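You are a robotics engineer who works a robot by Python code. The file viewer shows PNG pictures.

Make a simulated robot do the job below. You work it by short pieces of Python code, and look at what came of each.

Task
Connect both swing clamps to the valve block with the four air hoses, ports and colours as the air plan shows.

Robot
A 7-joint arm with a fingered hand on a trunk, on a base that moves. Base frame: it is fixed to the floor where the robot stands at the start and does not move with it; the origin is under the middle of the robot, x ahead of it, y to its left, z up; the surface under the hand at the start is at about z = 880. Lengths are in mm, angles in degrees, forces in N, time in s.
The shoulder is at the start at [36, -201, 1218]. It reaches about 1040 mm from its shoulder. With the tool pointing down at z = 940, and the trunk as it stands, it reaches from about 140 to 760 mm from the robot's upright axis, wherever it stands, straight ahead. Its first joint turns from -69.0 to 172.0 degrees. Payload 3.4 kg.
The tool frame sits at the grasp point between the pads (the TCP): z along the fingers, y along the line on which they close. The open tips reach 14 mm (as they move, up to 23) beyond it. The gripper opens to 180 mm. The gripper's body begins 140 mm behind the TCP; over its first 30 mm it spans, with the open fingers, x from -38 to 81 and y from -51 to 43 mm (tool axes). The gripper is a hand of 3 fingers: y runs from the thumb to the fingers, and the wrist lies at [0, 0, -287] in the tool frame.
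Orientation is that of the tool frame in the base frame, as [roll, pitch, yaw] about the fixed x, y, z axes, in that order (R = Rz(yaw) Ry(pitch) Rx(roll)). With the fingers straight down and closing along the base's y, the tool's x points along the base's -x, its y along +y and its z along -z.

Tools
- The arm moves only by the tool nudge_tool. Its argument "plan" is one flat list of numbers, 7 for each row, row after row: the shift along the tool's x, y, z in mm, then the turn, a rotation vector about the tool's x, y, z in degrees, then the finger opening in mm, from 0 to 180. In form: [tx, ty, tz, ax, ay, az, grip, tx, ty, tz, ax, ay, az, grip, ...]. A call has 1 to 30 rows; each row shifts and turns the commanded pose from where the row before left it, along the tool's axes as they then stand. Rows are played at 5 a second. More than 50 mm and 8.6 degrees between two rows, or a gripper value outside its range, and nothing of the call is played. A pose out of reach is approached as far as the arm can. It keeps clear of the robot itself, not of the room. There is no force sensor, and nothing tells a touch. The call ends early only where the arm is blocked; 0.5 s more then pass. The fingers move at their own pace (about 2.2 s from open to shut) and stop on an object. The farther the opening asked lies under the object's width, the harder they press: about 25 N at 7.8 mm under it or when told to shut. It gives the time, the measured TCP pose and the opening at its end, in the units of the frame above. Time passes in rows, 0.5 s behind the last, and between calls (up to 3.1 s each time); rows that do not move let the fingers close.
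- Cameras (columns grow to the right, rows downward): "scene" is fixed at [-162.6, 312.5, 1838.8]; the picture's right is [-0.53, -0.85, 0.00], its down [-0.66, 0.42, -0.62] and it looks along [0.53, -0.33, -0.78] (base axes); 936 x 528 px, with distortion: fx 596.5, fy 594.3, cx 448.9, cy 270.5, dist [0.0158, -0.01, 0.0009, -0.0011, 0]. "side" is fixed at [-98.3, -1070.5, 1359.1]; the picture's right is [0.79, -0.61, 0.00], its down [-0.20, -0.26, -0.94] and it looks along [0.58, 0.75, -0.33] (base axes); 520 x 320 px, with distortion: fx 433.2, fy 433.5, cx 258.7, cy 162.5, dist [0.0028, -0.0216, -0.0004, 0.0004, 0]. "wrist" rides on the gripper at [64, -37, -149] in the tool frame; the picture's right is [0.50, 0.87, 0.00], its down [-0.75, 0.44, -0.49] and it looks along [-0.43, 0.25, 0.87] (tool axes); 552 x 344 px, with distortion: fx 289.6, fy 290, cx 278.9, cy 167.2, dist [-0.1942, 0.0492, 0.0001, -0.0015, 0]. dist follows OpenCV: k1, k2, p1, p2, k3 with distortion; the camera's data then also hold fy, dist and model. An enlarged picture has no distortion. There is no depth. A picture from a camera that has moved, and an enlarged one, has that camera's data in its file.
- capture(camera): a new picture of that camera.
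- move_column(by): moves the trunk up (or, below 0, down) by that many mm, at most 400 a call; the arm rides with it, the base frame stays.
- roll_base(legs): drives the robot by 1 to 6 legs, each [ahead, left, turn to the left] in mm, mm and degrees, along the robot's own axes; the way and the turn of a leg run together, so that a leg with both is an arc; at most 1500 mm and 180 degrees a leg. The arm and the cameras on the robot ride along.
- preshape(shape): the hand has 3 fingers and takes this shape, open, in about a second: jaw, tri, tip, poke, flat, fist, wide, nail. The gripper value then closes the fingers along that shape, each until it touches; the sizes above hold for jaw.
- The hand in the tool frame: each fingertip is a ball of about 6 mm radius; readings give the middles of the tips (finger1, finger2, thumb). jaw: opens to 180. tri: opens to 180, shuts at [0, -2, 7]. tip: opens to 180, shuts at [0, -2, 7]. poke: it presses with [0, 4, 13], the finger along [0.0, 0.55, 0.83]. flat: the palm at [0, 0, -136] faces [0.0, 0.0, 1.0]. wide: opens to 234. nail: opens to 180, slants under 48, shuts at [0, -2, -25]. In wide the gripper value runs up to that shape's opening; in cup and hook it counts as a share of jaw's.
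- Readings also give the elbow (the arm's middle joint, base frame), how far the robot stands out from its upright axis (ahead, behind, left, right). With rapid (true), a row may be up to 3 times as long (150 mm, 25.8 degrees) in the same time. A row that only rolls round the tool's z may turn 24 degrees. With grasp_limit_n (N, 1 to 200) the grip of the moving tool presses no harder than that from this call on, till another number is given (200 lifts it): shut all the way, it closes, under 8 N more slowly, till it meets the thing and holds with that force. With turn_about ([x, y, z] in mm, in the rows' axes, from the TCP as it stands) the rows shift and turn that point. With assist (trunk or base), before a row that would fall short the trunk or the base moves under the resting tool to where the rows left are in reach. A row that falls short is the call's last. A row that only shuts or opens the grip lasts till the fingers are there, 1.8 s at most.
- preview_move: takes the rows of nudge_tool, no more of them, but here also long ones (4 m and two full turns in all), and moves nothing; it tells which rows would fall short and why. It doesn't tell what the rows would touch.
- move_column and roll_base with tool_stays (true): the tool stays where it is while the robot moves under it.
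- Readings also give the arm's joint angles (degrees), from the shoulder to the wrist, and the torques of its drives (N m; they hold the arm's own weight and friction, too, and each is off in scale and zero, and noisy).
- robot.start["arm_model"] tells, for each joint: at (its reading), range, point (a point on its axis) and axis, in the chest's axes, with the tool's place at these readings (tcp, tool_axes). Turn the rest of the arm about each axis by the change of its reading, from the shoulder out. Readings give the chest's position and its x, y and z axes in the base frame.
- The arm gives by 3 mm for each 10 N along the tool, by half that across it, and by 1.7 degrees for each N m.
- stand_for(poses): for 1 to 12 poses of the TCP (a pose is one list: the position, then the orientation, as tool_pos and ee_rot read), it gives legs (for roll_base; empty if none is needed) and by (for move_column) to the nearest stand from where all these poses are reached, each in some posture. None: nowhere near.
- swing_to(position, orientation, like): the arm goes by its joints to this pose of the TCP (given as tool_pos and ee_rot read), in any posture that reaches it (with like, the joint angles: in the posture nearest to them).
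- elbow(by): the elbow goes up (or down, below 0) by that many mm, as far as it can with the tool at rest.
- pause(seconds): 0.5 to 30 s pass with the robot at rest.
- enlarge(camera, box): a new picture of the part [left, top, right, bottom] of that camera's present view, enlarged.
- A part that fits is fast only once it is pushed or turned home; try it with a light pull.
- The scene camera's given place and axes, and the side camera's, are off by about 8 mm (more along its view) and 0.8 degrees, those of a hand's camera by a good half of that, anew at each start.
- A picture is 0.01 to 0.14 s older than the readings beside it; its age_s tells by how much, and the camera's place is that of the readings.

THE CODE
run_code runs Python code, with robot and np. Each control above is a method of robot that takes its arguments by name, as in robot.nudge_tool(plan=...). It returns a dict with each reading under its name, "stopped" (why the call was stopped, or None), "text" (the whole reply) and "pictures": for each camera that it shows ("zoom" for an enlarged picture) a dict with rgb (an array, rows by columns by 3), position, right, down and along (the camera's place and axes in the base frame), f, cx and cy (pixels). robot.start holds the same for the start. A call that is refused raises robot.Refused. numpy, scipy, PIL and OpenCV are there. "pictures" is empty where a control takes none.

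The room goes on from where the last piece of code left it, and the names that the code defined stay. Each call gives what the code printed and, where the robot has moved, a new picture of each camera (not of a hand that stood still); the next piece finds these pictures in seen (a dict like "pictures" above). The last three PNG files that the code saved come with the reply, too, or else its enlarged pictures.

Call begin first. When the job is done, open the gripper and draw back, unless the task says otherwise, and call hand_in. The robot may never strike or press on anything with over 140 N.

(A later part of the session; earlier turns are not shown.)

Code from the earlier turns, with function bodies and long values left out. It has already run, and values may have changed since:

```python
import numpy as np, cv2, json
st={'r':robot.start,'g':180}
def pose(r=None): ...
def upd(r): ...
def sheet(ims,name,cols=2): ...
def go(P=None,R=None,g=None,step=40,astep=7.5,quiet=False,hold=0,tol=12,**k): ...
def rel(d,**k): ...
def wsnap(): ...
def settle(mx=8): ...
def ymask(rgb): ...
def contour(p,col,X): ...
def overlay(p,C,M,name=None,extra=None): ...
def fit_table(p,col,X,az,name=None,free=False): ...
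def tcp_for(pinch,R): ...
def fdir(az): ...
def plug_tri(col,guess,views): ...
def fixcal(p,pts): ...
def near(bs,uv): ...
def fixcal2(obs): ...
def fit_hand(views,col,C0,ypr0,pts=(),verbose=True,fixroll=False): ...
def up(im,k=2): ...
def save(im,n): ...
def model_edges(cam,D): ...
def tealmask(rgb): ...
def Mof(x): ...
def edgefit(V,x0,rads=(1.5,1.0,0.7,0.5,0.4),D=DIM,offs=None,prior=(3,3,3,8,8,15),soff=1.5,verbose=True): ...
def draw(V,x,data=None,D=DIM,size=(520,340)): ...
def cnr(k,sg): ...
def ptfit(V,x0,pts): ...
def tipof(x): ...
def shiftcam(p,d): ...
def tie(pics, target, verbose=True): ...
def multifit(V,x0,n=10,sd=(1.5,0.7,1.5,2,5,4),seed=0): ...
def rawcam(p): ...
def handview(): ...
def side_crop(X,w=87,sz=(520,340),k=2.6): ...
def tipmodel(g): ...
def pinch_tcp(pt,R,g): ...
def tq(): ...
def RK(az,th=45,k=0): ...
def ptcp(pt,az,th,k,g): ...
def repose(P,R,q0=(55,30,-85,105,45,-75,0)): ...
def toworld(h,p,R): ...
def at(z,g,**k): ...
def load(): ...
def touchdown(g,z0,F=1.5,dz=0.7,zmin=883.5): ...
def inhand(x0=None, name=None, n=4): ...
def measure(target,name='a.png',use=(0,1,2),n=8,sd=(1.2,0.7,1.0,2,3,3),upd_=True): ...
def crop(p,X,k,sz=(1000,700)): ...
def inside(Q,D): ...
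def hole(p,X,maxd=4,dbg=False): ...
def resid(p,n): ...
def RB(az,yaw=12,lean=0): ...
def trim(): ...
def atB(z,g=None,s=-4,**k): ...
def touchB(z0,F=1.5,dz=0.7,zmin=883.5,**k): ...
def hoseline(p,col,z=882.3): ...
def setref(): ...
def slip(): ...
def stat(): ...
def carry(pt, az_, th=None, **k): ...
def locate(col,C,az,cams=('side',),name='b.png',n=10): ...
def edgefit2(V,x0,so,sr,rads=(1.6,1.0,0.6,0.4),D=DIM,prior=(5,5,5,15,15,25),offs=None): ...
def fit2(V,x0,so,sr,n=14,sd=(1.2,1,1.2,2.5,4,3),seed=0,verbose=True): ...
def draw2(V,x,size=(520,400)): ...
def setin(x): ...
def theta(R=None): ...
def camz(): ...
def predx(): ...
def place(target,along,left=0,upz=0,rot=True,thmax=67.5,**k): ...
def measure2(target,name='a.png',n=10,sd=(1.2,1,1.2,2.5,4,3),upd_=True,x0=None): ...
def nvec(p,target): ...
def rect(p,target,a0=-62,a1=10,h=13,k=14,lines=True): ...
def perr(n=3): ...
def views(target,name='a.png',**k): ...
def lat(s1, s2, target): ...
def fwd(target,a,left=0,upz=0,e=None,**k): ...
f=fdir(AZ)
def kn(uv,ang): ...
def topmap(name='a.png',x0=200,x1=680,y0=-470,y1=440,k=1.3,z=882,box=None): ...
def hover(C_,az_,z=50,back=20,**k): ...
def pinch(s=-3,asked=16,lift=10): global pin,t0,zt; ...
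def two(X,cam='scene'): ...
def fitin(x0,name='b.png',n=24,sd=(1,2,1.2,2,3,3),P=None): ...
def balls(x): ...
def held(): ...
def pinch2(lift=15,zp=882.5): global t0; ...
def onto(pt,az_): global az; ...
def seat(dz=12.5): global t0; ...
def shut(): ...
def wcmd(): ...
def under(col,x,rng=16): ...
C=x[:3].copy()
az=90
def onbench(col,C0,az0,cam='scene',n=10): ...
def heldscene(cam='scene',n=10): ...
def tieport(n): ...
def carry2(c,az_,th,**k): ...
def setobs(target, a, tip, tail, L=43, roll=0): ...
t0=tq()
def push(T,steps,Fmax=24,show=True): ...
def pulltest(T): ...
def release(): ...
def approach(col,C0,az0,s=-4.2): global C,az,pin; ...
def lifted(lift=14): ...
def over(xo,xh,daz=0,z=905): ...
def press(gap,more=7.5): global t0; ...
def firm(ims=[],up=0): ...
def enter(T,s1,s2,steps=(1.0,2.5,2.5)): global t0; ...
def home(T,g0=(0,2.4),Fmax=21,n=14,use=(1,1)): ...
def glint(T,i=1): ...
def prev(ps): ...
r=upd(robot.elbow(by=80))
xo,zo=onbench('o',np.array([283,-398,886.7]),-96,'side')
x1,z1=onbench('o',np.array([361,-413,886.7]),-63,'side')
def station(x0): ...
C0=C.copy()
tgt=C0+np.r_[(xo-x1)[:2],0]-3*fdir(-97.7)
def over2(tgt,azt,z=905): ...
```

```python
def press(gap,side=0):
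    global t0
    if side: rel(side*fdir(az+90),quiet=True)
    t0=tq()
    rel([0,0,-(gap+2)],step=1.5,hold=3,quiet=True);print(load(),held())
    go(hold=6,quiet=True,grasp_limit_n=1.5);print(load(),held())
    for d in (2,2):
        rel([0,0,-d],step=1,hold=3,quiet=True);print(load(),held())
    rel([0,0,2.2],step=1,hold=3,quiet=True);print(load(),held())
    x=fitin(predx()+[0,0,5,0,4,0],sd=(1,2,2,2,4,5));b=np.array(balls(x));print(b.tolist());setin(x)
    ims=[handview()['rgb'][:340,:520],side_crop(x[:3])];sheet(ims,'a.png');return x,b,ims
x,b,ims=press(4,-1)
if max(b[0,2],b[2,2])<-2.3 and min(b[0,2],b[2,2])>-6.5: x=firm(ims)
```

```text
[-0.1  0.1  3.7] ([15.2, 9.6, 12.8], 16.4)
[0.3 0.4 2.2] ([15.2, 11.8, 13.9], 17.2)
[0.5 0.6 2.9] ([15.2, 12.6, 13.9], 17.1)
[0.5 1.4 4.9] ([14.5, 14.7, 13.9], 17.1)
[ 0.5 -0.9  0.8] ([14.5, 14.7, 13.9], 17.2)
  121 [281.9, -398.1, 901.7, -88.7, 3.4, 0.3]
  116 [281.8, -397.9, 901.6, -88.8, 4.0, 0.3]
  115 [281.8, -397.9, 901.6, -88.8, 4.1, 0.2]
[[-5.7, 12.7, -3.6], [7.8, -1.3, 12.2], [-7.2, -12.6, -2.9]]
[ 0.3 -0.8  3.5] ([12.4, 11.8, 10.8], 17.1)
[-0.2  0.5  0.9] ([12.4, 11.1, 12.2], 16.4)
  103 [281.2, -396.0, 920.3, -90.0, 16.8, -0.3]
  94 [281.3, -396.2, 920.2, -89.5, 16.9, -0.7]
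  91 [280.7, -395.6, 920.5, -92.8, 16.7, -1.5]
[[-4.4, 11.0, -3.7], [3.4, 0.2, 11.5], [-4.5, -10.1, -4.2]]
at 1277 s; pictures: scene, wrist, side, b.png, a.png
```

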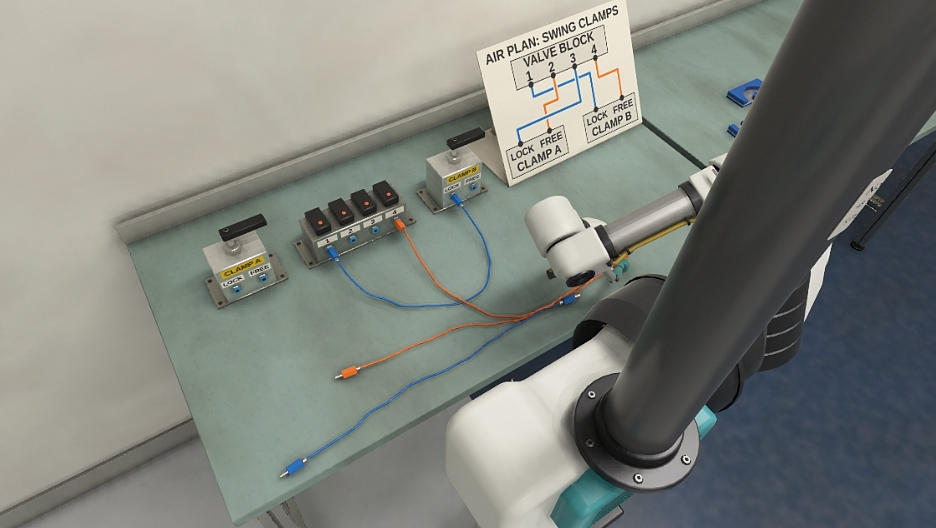

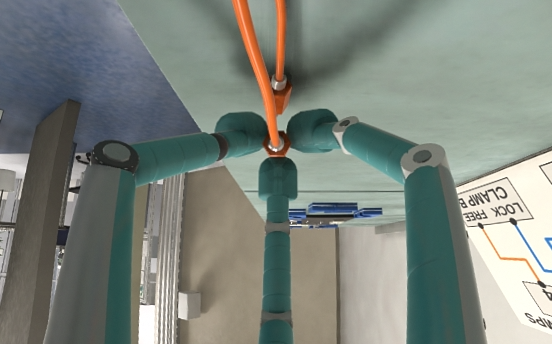

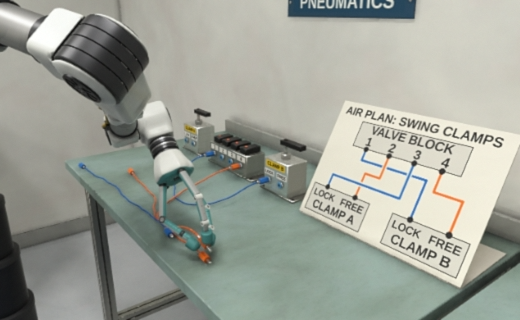

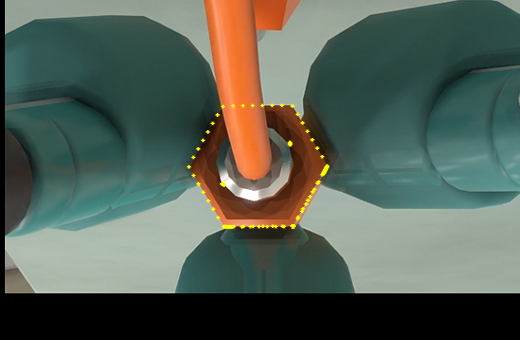

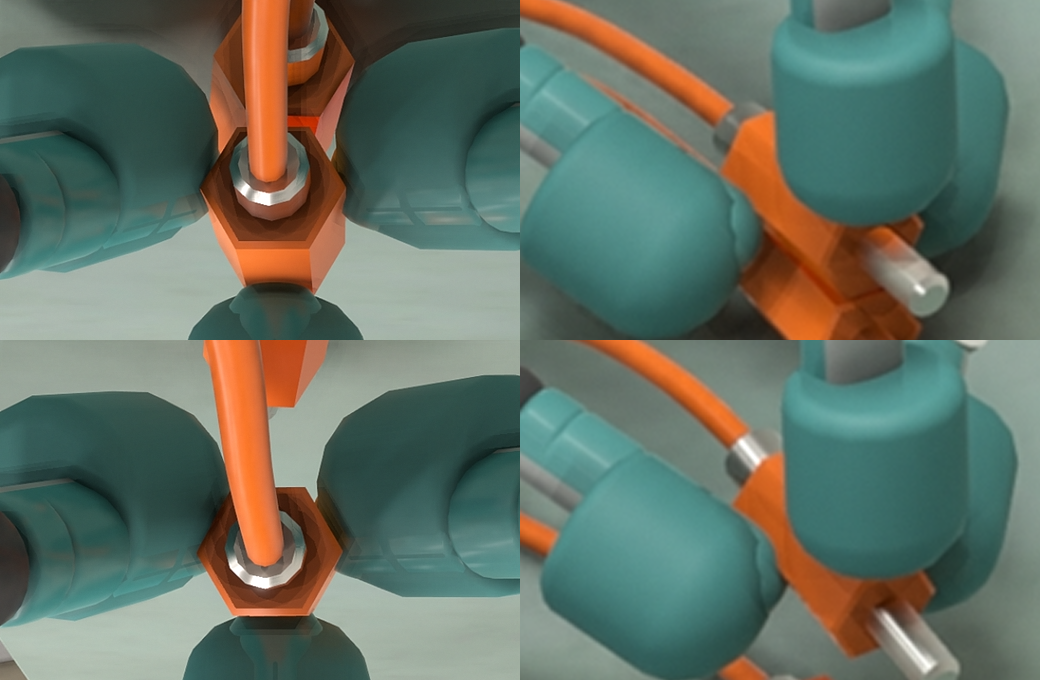

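```python
carry2([340,-395,935],-62,52);carry2([420,-360,940],-35,57);carry2([485,-300,940],-12,61)
T='BF';place(T,-45,upz=8,step=8);settle();print(held(),theta(),camz(),st['r']['elbow'])
x=fitin(predx()+[0,0,0,0,3,0],n=30,sd=(1,1.5,1.2,3,4,4));print(balls(x))
sheet([handview()['rgb'][:340,:520],side_crop(predx()[:3])],'a.png')
```

```text
[ 340 -395  935] -62 ([12.4, 10.3, 12.2], 16.4) [66.0, 74.0, -122.0, 131.0, 8.0, -98.0, 84.0] 974
[ 420 -360  940] -35 ([12.4, 10.7, 12.2], 16.7) [63.0, 77.0, -122.0, 126.0, -14.0, -79.0, 70.0] 964
[ 485 -300  940] -12 ([11.6, 10.7, 12.2], 16.5) [63.0, 77.0, -121.0, 117.0, -31.0, -58.0, 66.0] 952
at [ 525.4 -255.4  931.9] err [ 3.  -0.2 -0.1] [-0.1 -0.  -0.2] q [  64.   72. -119.  109.  -36.  -47.   67.] gap 16.6
  rest 1 [ 525.3 -255.3  931.8] err [ 2.9 -0.1 -0.2] [-0.1 -0.  -0.2] tq [12.45, 6.98, 6.9, 2.85, -0.42, -0.36, 0.0]
([11.4, 10.7, 12.2], 17.2) 61.84050391036001 937.0569979299182 [85.1, -454.6, 1287.2]
  96 [529.5, -255.2, 928.3, 0.4, 2.3, 0.1]
  94 [529.7, -255.5, 927.7, -1.0, 4.9, 0.1]
  87 [529.5, -255.4, 928.0, -0.5, 3.7, -0.0]
[[-4.0, 9.6, -4.5], [1.4, 0.0, 11.2], [-4.9, -10.5, -4.9]]
at 1293 s; pictures: scene, wrist, side, b.png, a.png
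```

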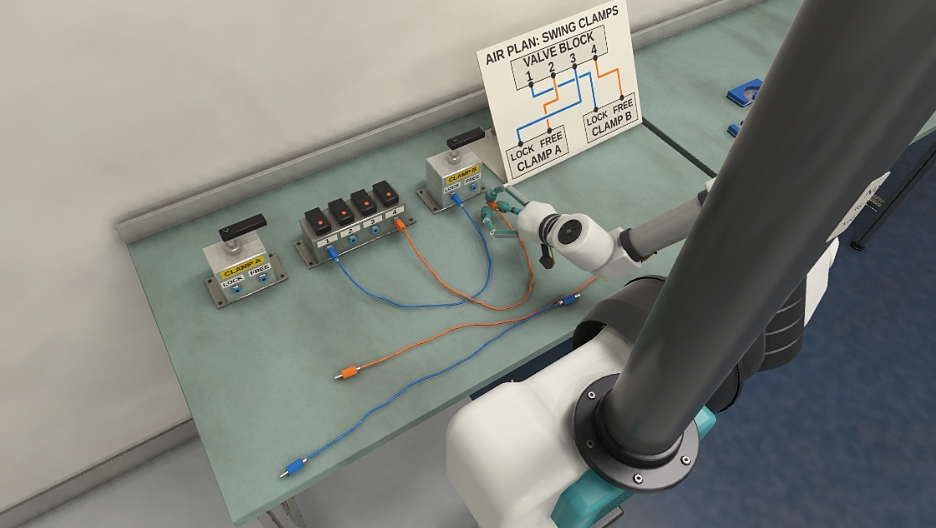

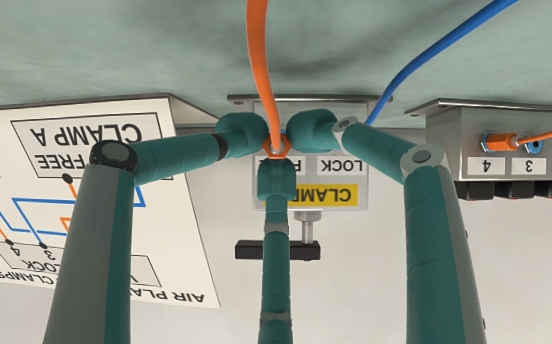

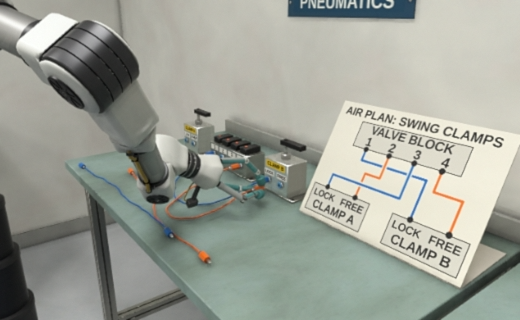

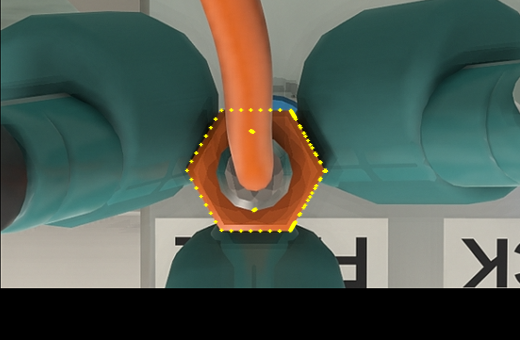

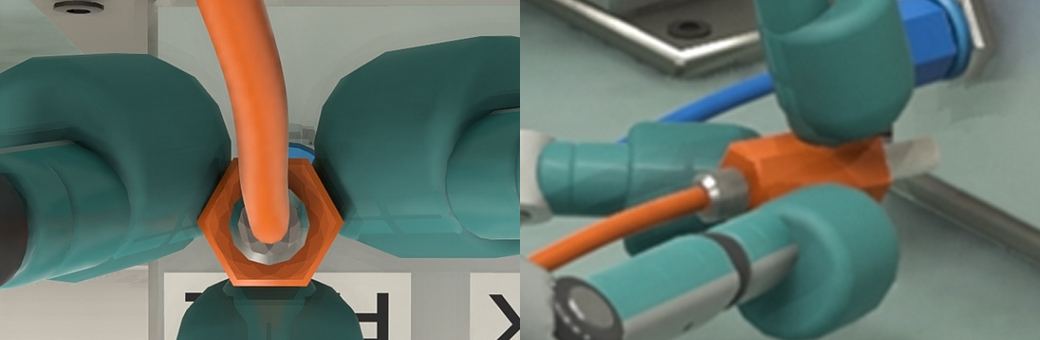

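```python
setin(x);t0=tq()
place(T,-24,step=6,quiet=True);place(T,-11,step=3,quiet=True,rot=False,hold=2);settle()
views(T);print(theta(),camz(),load())
```

```text
rest 1 [ 559.5 -255.9  922.5] err [ 3.6  0.2 -0.6] [-0.   0.  -0.2] tq [14.22, 6.93, 7.0, 2.38, -0.37, -0.38, 0.0]
64.15295820256047 921.367516583342 [-2.5  0.   0.7]
at 1300 s; pictures: scene, wrist, side, a.png
```

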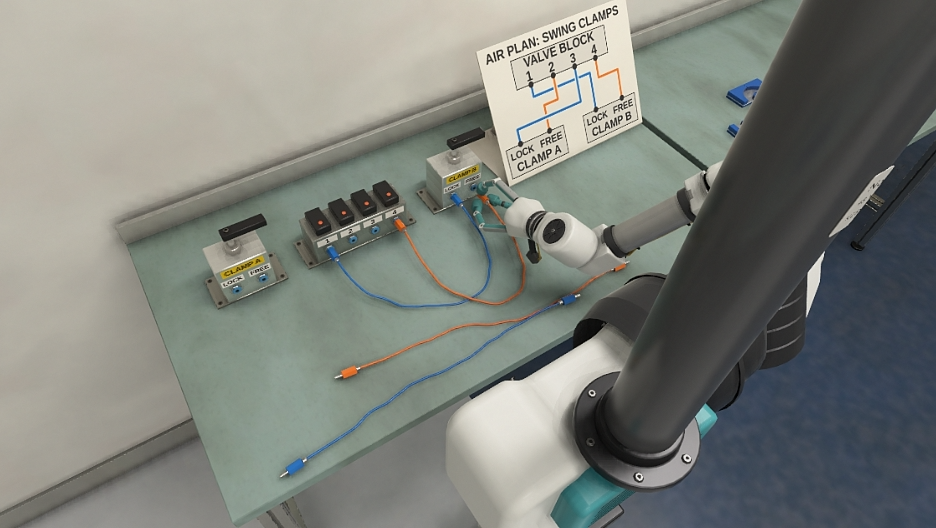

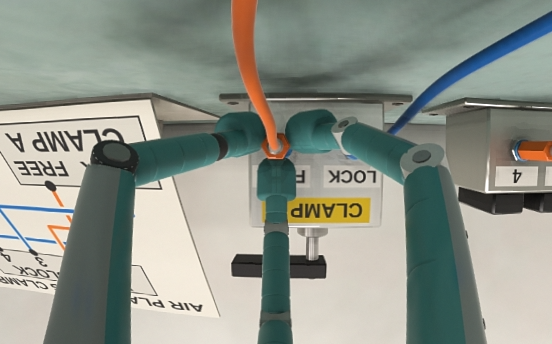

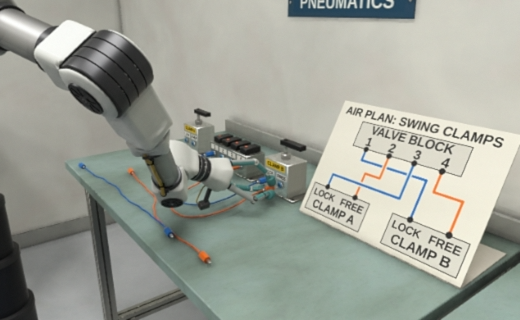

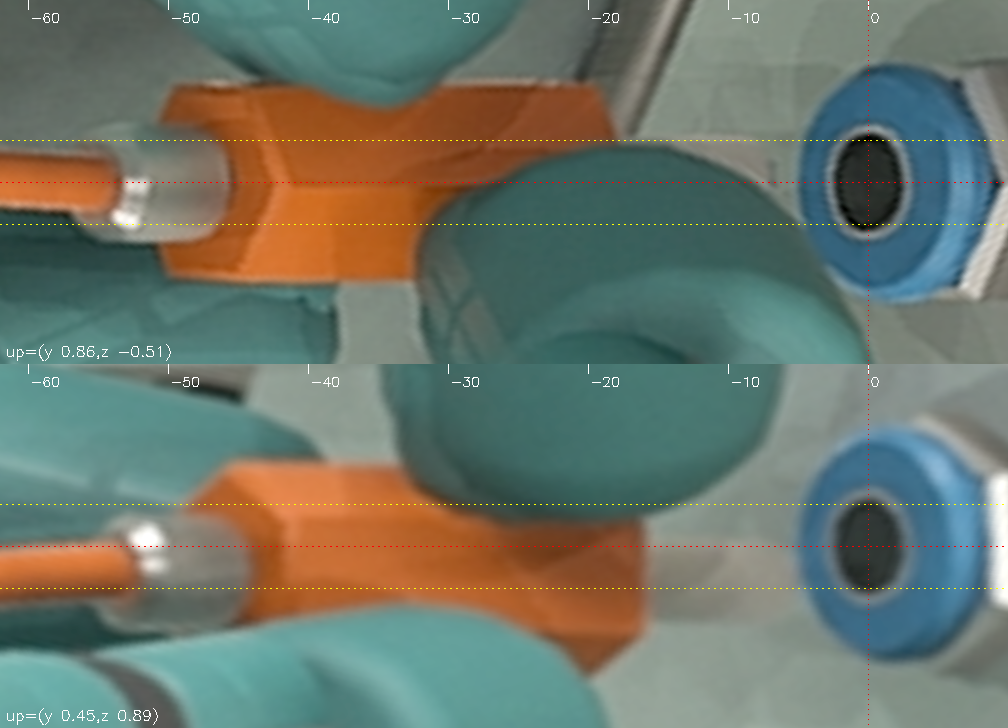

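```python
setobs(T,-8.2,(0,-2.6),(0,-1.8))
place(T,-8,step=3,thmax=68,quiet=True,hold=2);place(T,-4,step=1.5,rot=False,quiet=True,hold=3);settle()
views(T);print(theta(),camz(),glint(T,0),glint(T,1))
```

```text
tip [-8.2 -1.3 -2.2] yaw err -0.5 nose down 0.9
  rest 1 [ 561.5 -254.7  926. ] err [1.5 0.5 1.2] [ 0.3  0.1 -0.1] tq [14.01, 7.05, 7.09, 2.26, -0.34, -0.39, 0.0]
65.06856618001667 920.3541578024212 (-46.5, -2.8) (-48.0, 4.5)
at 1306 s; pictures: scene, wrist, side, a.png
```

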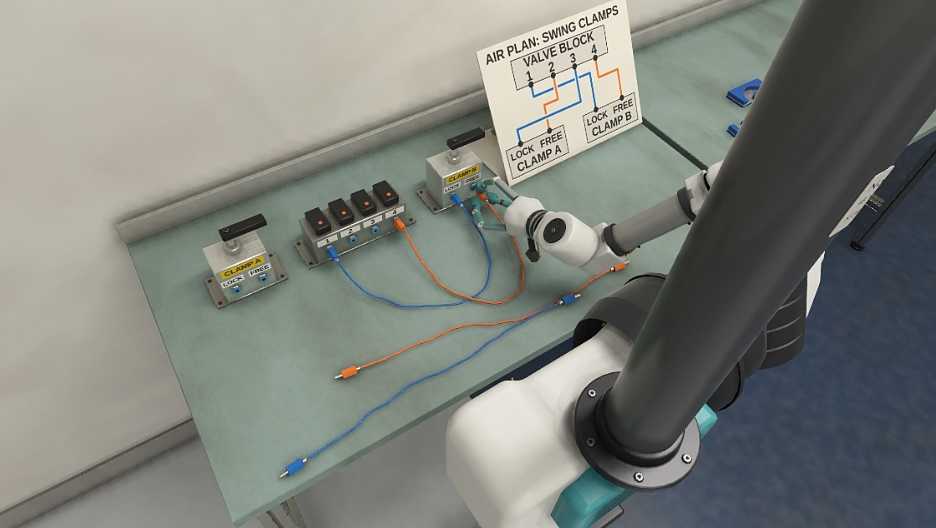

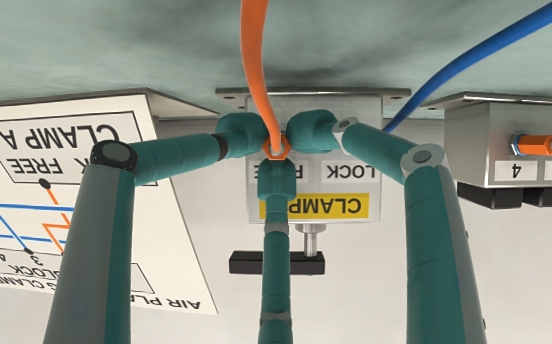

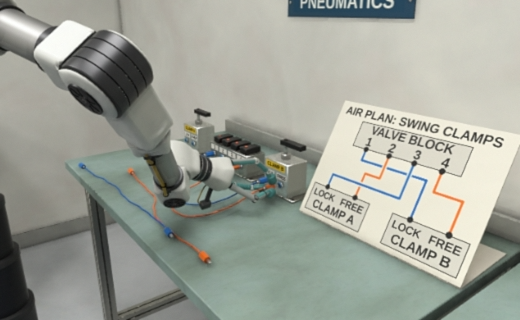

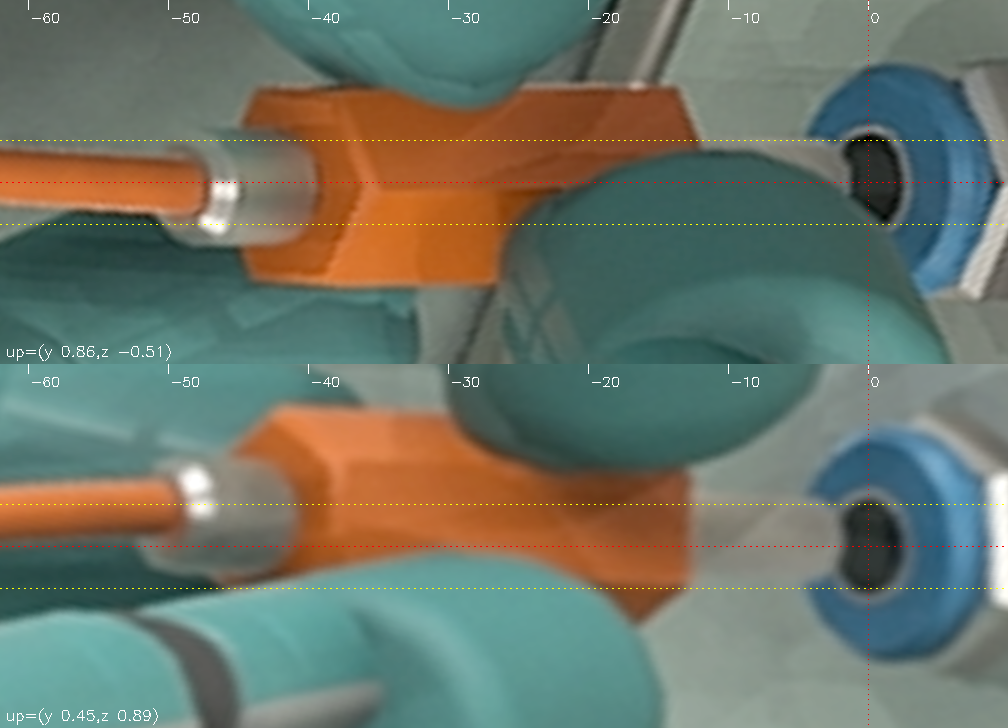

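```python
enter(T,0.3,-0.9,steps=(1.5,2.5,2.5))
```

```text
(-44.8, -0.7) (-46.4, 3.9)
[ 0.1  0.  -0. ] ([11.3, 10.7, 12.9], 15.6) (-44.1, -3.4) (-43.4, 2.4)
[-0.   0.5  0.3] ([11.3, 10.7, 12.9], 15.5) (-42.6, -3.3) (-41.7, 2.0)
at 1311 s; pictures: scene, wrist, side, a.png
```

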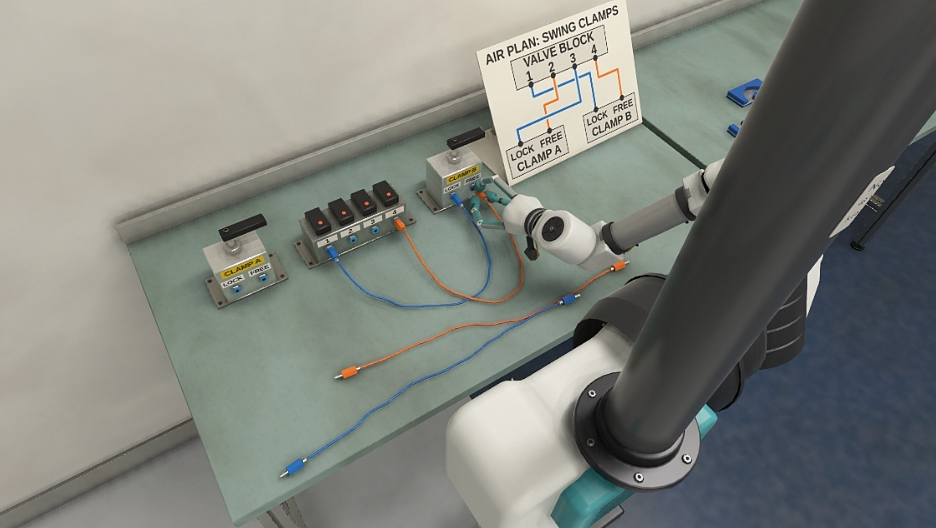

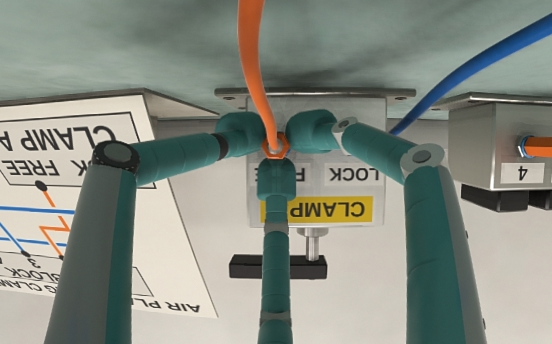

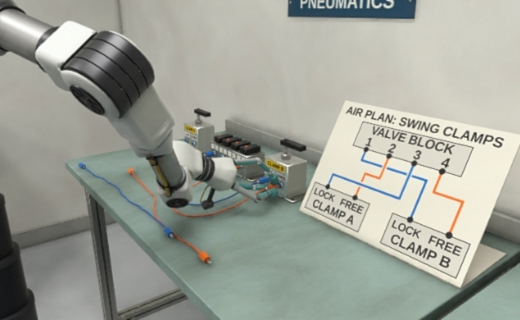

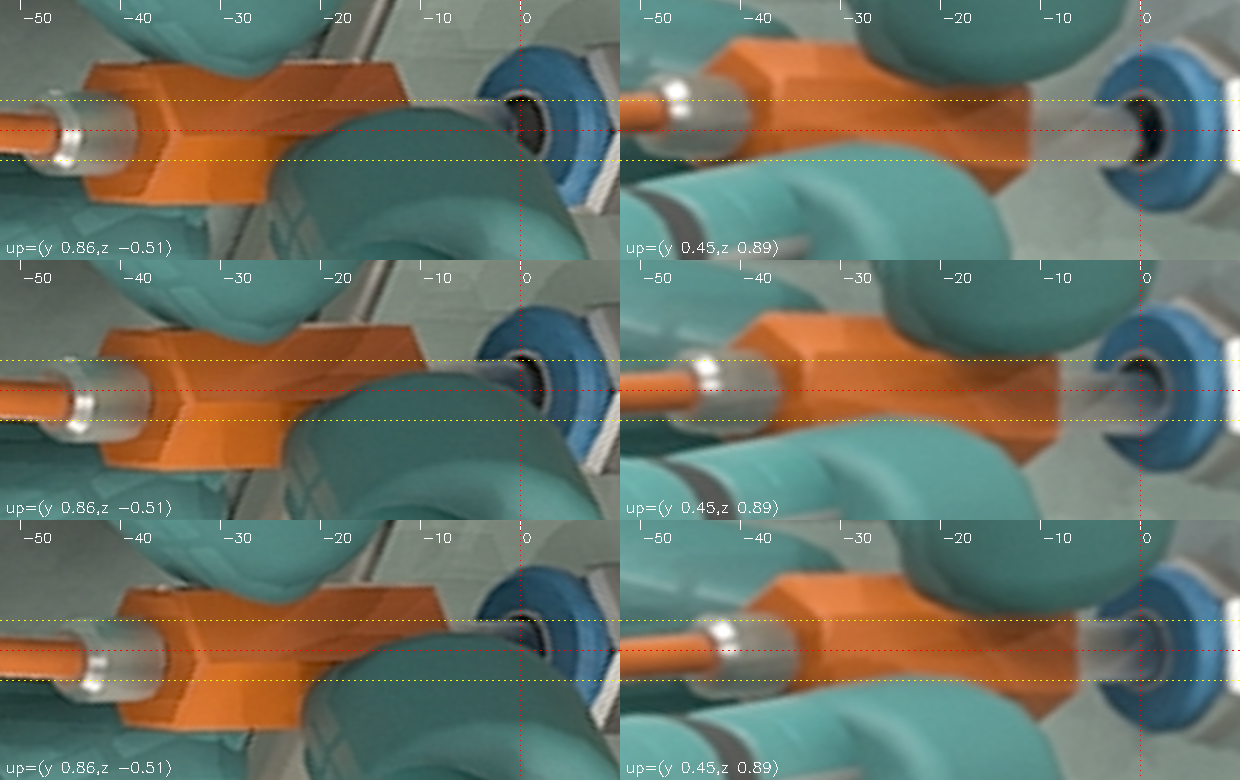

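```python
rel(lat(0.7,0.3,T)+2*f,hold=2,quiet=True);print(load())
home(T,g0=(0,2.6),use=(0,1))
```

```text
[-3.  -0.   0.9]
0 [-0.  -0.4 -0.6] [-5.6  0.7  3.8] 17.6 (-37.6, -0.6) (-40.1, 4.8)
1 [-0.  -0.4 -0.6] [-4.6  1.   4.1] 17.4 (-35.2, -0.3) (-37.9, 4.6)
2 [-0.  -0.4 -0.6] [-7.8  0.7  6. ] 17.4 (-35.3, -0.1) (-37.9, 4.4)
3 [-0.  -0.3 -0.5] [-10.    0.3   6.6] 17.9 (-34.8, -0.1) (-37.3, 4.3)
4 [-0.  -0.3 -0.5] [-12.1   0.9   7. ] 18.0 (-34.7, -2.3) (-36.1, 4.0)
5 [-0.  -0.3 -0.4] [-14.3   0.7   7.5] 18.0 (-34.4, -2.4) (-35.3, 3.4)
6 [-0.  -0.1 -0.2] [-13.4   0.5   7.5] 17.8 (-31.9, -2.7) (-32.5, 3.4)
7 [-0.  -0.1 -0.2] [-13.7   1.3   8.8] 17.8 (-30.6, -2.7) (-30.9, 2.9)
8 [-0.  -0.1 -0.1] [-16.1   1.1   9.3] 17.8 (-30.7, -2.7) (-30.9, 2.7)
9 [-0. -0. -0.] [-21.7   0.4   9.8] 18.3 (-30.9, -2.6) (-30.9, 2.4)
at 1329 s; pictures: scene, wrist, side, a.png
```

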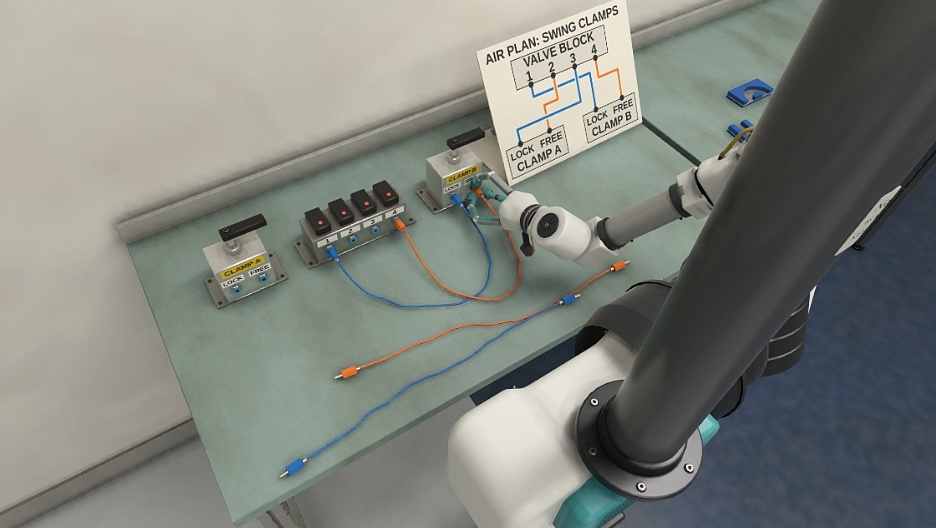

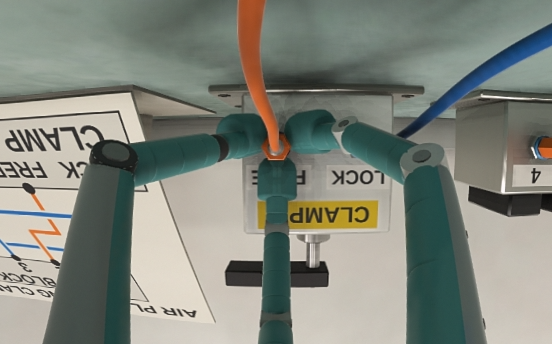

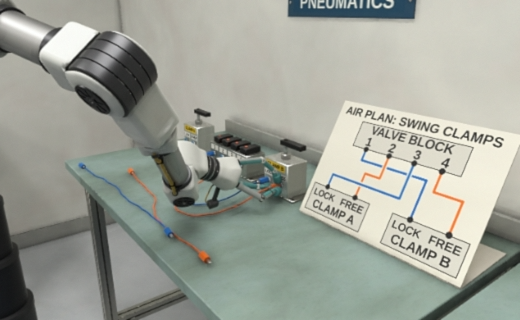

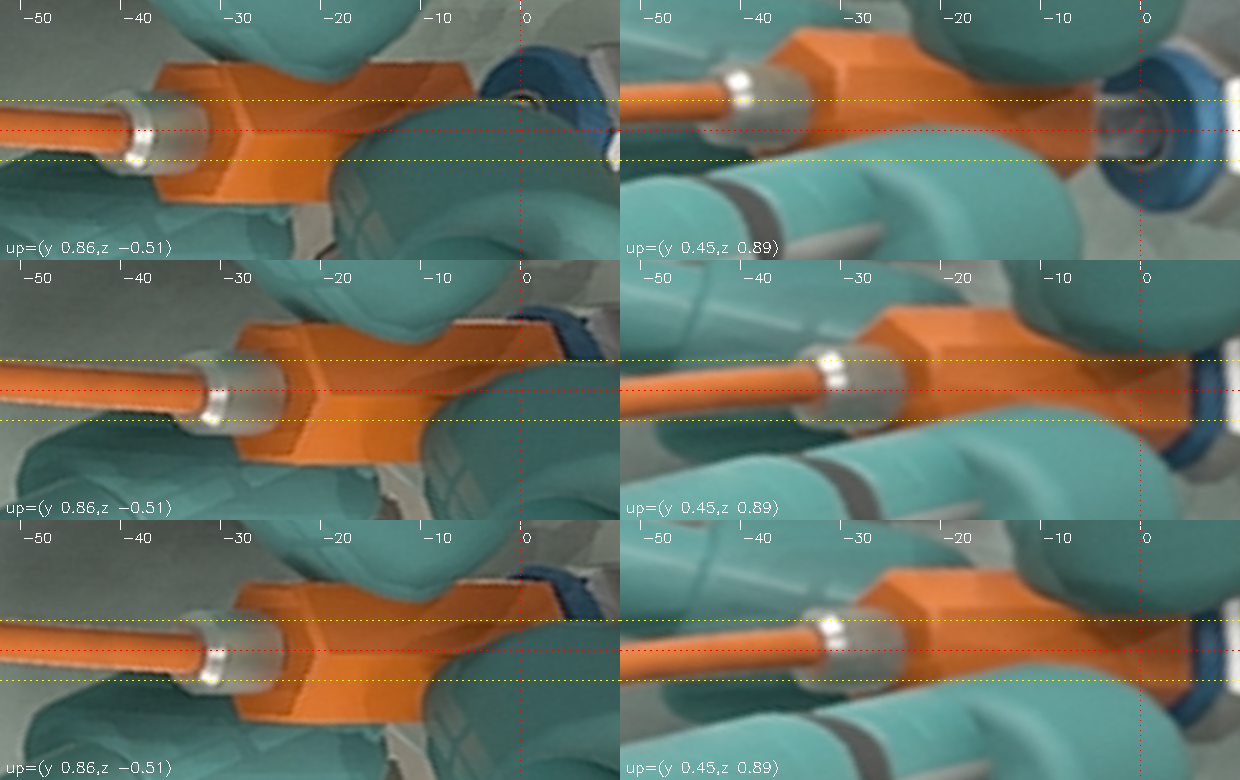

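```python
rel([0,0,2],quiet=True)
g=pulltest(T)
if g>-33:
    release();print(st['r']['elbow'])
    go([430,-330,1020],RK(-40,45,1),30);print(st['r']['elbow'])
    views(T);topmap('b.png',box=[180,160,700,500])
```

```text
pull [6.4 2.1 0.8] (-30.5, -3.3) (-30.6, 3.3)
[0.6 2.3 1.7]
[ 0.4 -0.2 -0. ]
[ 0.2 -0.5  0.1]
at [ 527.7 -256.3 1013.6] err [ 2.2 -0.   0.2] [ 0.  -0.2 -0.2] q [  68.   78. -117.  119.  -32.  -49.   60.] gap 30.4
[58.4, -468.8, 1315.2]
at [ 432.1 -330.5 1019.8] err [ 2.1 -0.5 -0.2] [ 0.  -0.3 -0.1] q [  77.   78. -114.  137.   15.  -84.   56.] gap 30.4
[62.5, -468.7, 1335.1]
at 1345 s; pictures: scene, wrist, side, a.png, b.png
```

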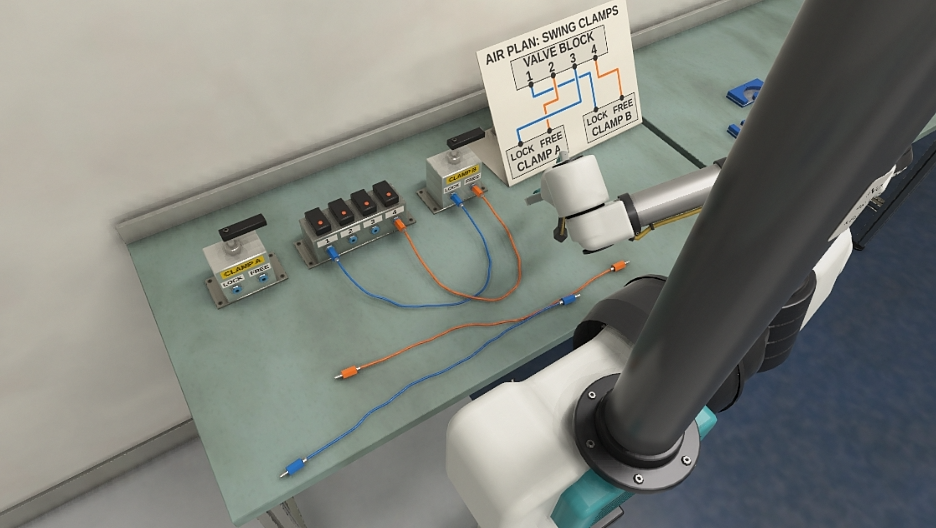

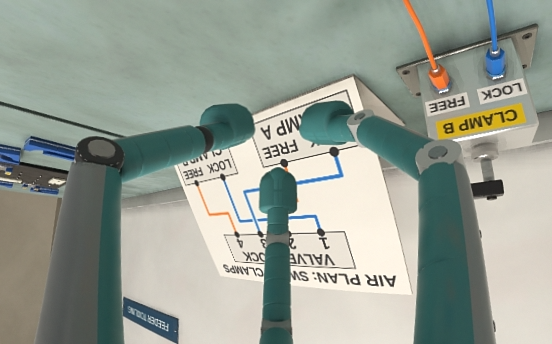

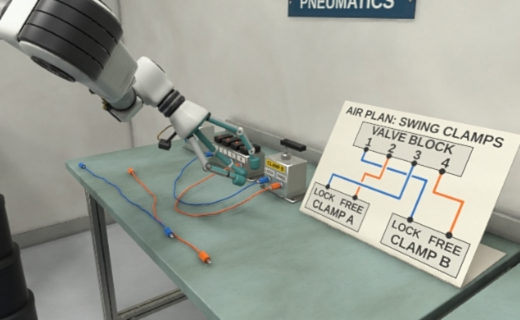

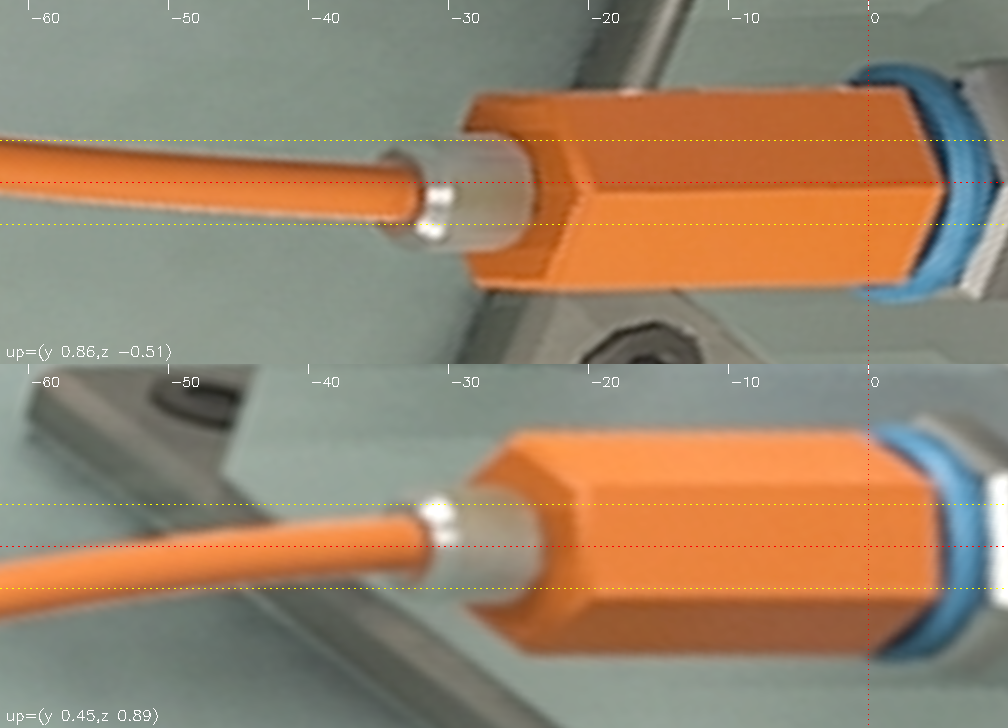

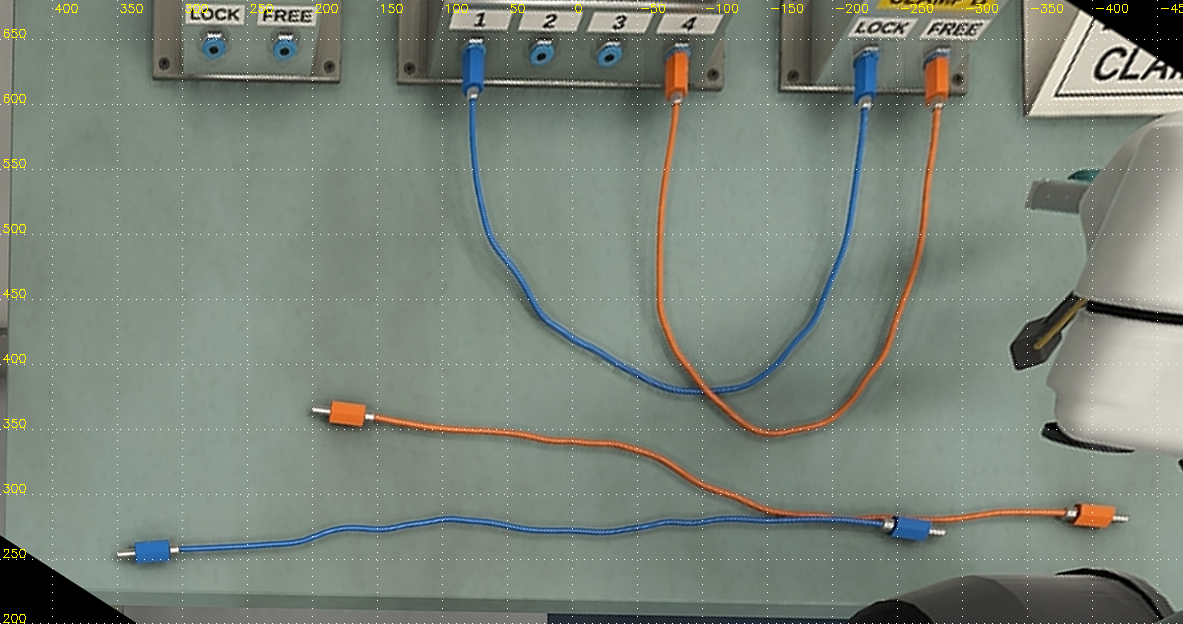

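```python
go([330,-320,980],RK(-75,45,1),30,grasp_limit_n=6)
hover([271,-262],-95,step=25);settle();trim()
C,az=locate('b',np.array([271,-262,886.6]),-99,cams=('side',),n=6)
H=hoseline(wsnap(),'o');H=H[(H[:,0]<320)&(H[:,1]>-370)]
print([(y,float(np.median(H[np.abs(H[:,1]-y)<8,0]).round(1))) for y in range(-360,-140,20) if (np.abs(H[:,1]-y)<8).any()])
```

```text
at [ 331.4 -320.   980.1] err [1.4 0.  0.1] [0.3 0.  0.1] q [  70.   66. -111.  138.   34. -113.   94.] gap 30.4
at [ 273.9 -242.7  948.9] err [ 1.4  1.8 -0.1] [-0.  -0.1  0.1] q [  81.   48. -122.  136.   64. -114.  132.] gap 30.4
  rest 1 [ 273.8 -242.7  948.8] err [ 1.3  1.8 -0.2] [-0.  -0.1  0.1] tq [16.94, 1.24, 6.34, 3.49, -0.65, -0.44, 0.0]
plug [271.16, -260.69, -97.95] med res 0.06 442
located [271.2, -261.1, 886.7, -98.1, -2.2, -0.0] [137, 136, 136, 136]
[(-360, 283.1), (-340, 284.4), (-320, 282.7), (-300, 280.5), (-280, 279.7), (-260, 281.3), (-240, 281.4), (-220, 280.7), (-200, 281.5)]
at 1352 s; pictures: scene, wrist, side, b.png
```

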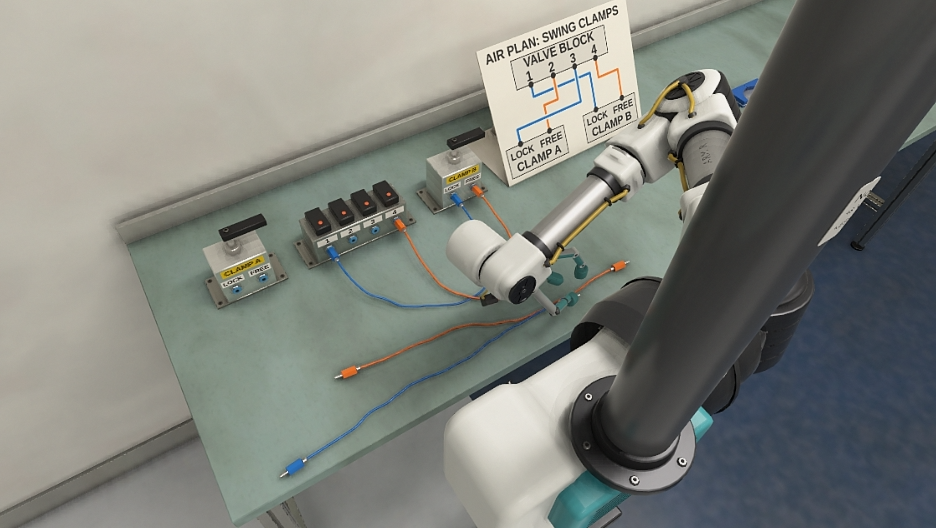

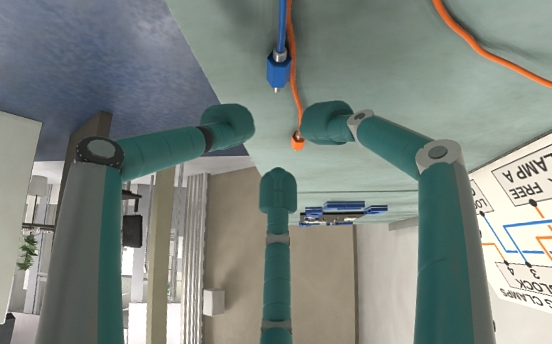

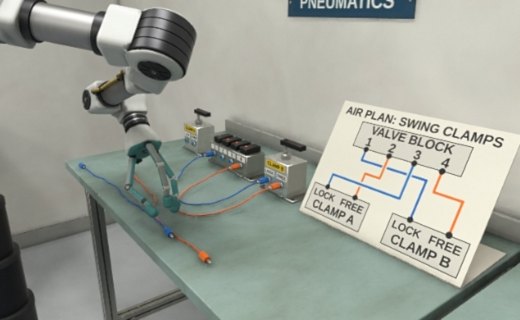

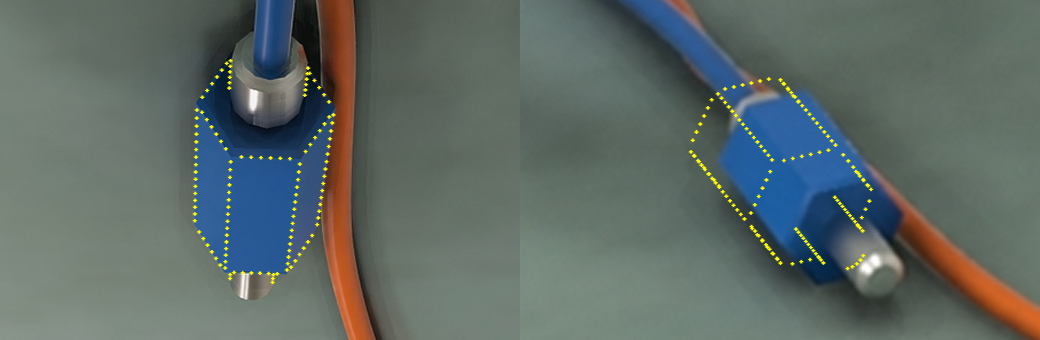

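```python
Cb,azb=C.copy(),az
az=-90;pin=np.array([254.5,-304,0.])
at(910,24,step=12);at(893,24,step=6,hold=2);t0=tq()
for z in (889,887.5,886.5):
    at(z,24,hold=2);L=load();print(z,L)
    if L[2]>1.5: break
rel([32,0,0],step=4,hold=1,quiet=True);print(load())
rel([-5,0,25],step=6,quiet=True)
C,az=Cb,azb
x=approach('b',C,az)
H=hoseline(wcmd(),'o');H=H[(H[:,0]<330)&(H[:,1]>-370)]
print([(y,float(np.median(H[np.abs(H[:,1]-y)<8,0]).round(1))) for y in range(-360,-140,20) if (np.abs(H[:,1]-y)<8).any()])
```

```text
889 [-0.4 -1.4  2. ]
[-1.6 -1.5  2.9]
at [ 273.7 -242.9  948.2] err [-0.   0.9 -0.8] [ 0.1 -0.1 -0.2] q [  82.   48. -122.  135.   67. -112.  134.] gap 29.3
  rest 1 [ 273.6 -243.   948. ] err [-0.1  0.8 -1. ] [ 0.2 -0.2 -0.2] tq [17.06, 1.04, 6.4, 3.37, -0.64, -0.41, -0.02]
plug [273.27, -258.13, -98.01] med res 0.05 442
located [273.2, -258.8, 886.6, -98.0, -1.6, -0.1] [151, 151, 151, 151]
  rest 1 [ 274.2 -257.3  901.4] err [ 0.6 -1.2 -0.9] [-0.2  0.4 -0. ] tq [17.06, 1.65, 6.34, 3.54, -0.64, -0.4, -0.01]
  134 [273.7, -255.6, 887.6, -98.1, -0.8, 0.2]
  134 [273.7, -255.6, 887.6, -98.1, -0.8, 0.2]
  133 [273.7, -255.6, 887.6, -98.1, -0.8, 0.2]
[273.7, -255.6, 887.6, -98.1, -0.8, 0.2] [[-1.0, 15.5, 3.6], [18.6, 0.1, 22.7], [-1.1, -16.0, 3.1]]
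[(-360, 301.4), (-340, 307.4), (-320, 309.9), (-240, 310.1), (-220, 303.8), (-200, 301.4), (-180, 298.1)]
at 1373 s; pictures: scene, wrist, side, a.png
```

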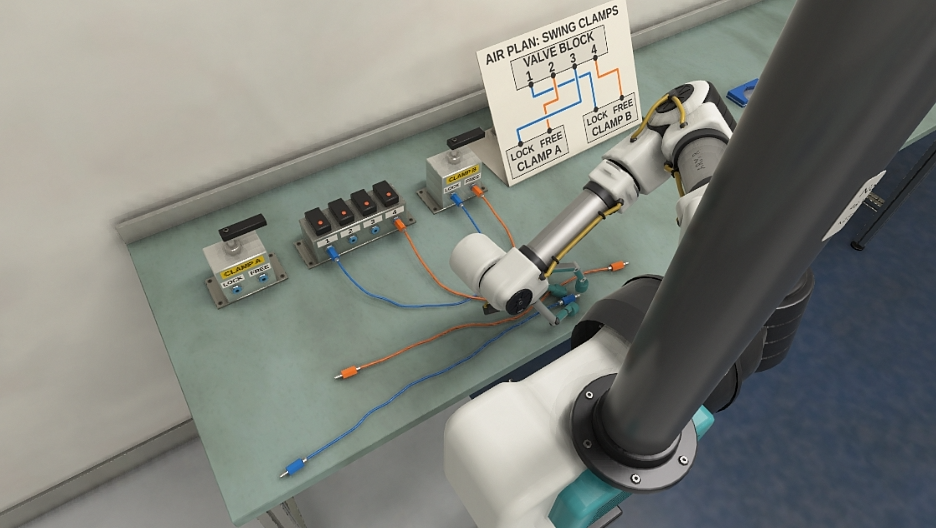

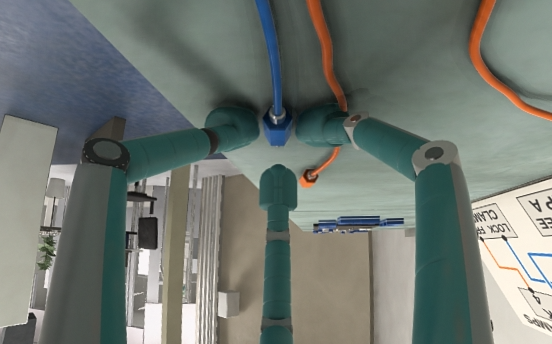

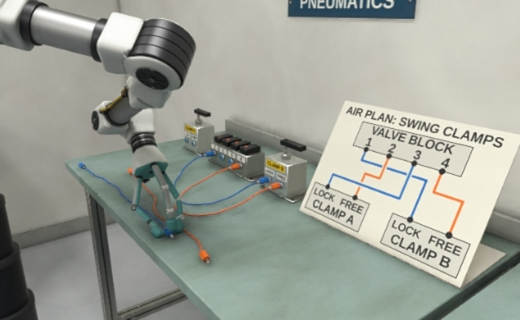

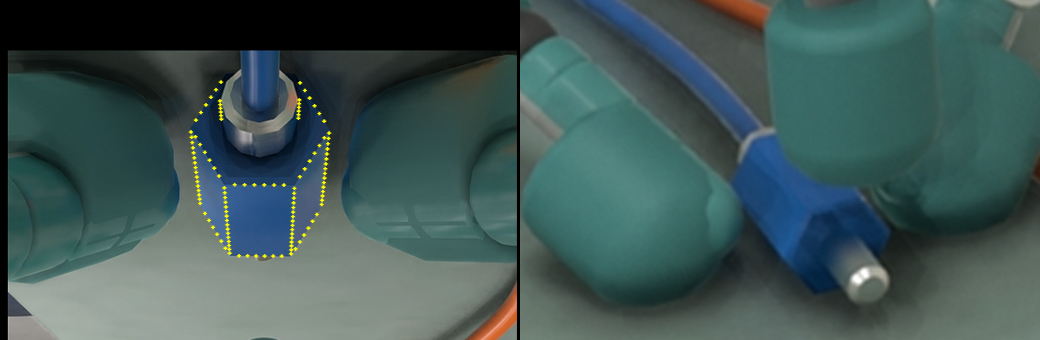

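```python
xo,zo=onbench('o',np.array([283,-405,886.7]),-112,'side')
x1,z1=onbench('b',np.array([272,-268,886.7]),-98,'side')
sheet(draw2([zo],xo)+draw2([z1],x1),'c.png')
C0=C.copy();x=lifted(14)
```

```text
plug [283.86, -404.14, -103.55] med res 0.13 184
bench [284.1, -404.1, 886.7, -102.5, 0.1, -0.3]
plug [272.74, -266.27, -102.35] med res 0.21 105
bench [272.2, -268.1, 886.7, -97.6, -0.2, 0.3]
press [-3.3  1.1 13.9] [886.7 906.5 887.5]
[-3.6  1.7 11.3] ([14.0, 9.7, 11.2], 18.5)
[-0.5  0.3 -0.1] ([14.8, 11.0, 13.7], 18.5)
  96 [273.8, -256.8, 895.2, -98.5, -0.5, 1.5]
  96 [273.8, -256.6, 895.3, -98.5, -0.4, 1.6]
  96 [273.8, -256.9, 895.2, -98.5, -0.5, 1.5]
[[-5.5, 12.6, 0.8], [5.4, 1.2, 16.0], [-4.9, -12.6, 2.6]]
at 1381 s; pictures: scene, wrist, side, c.png, b.png
```

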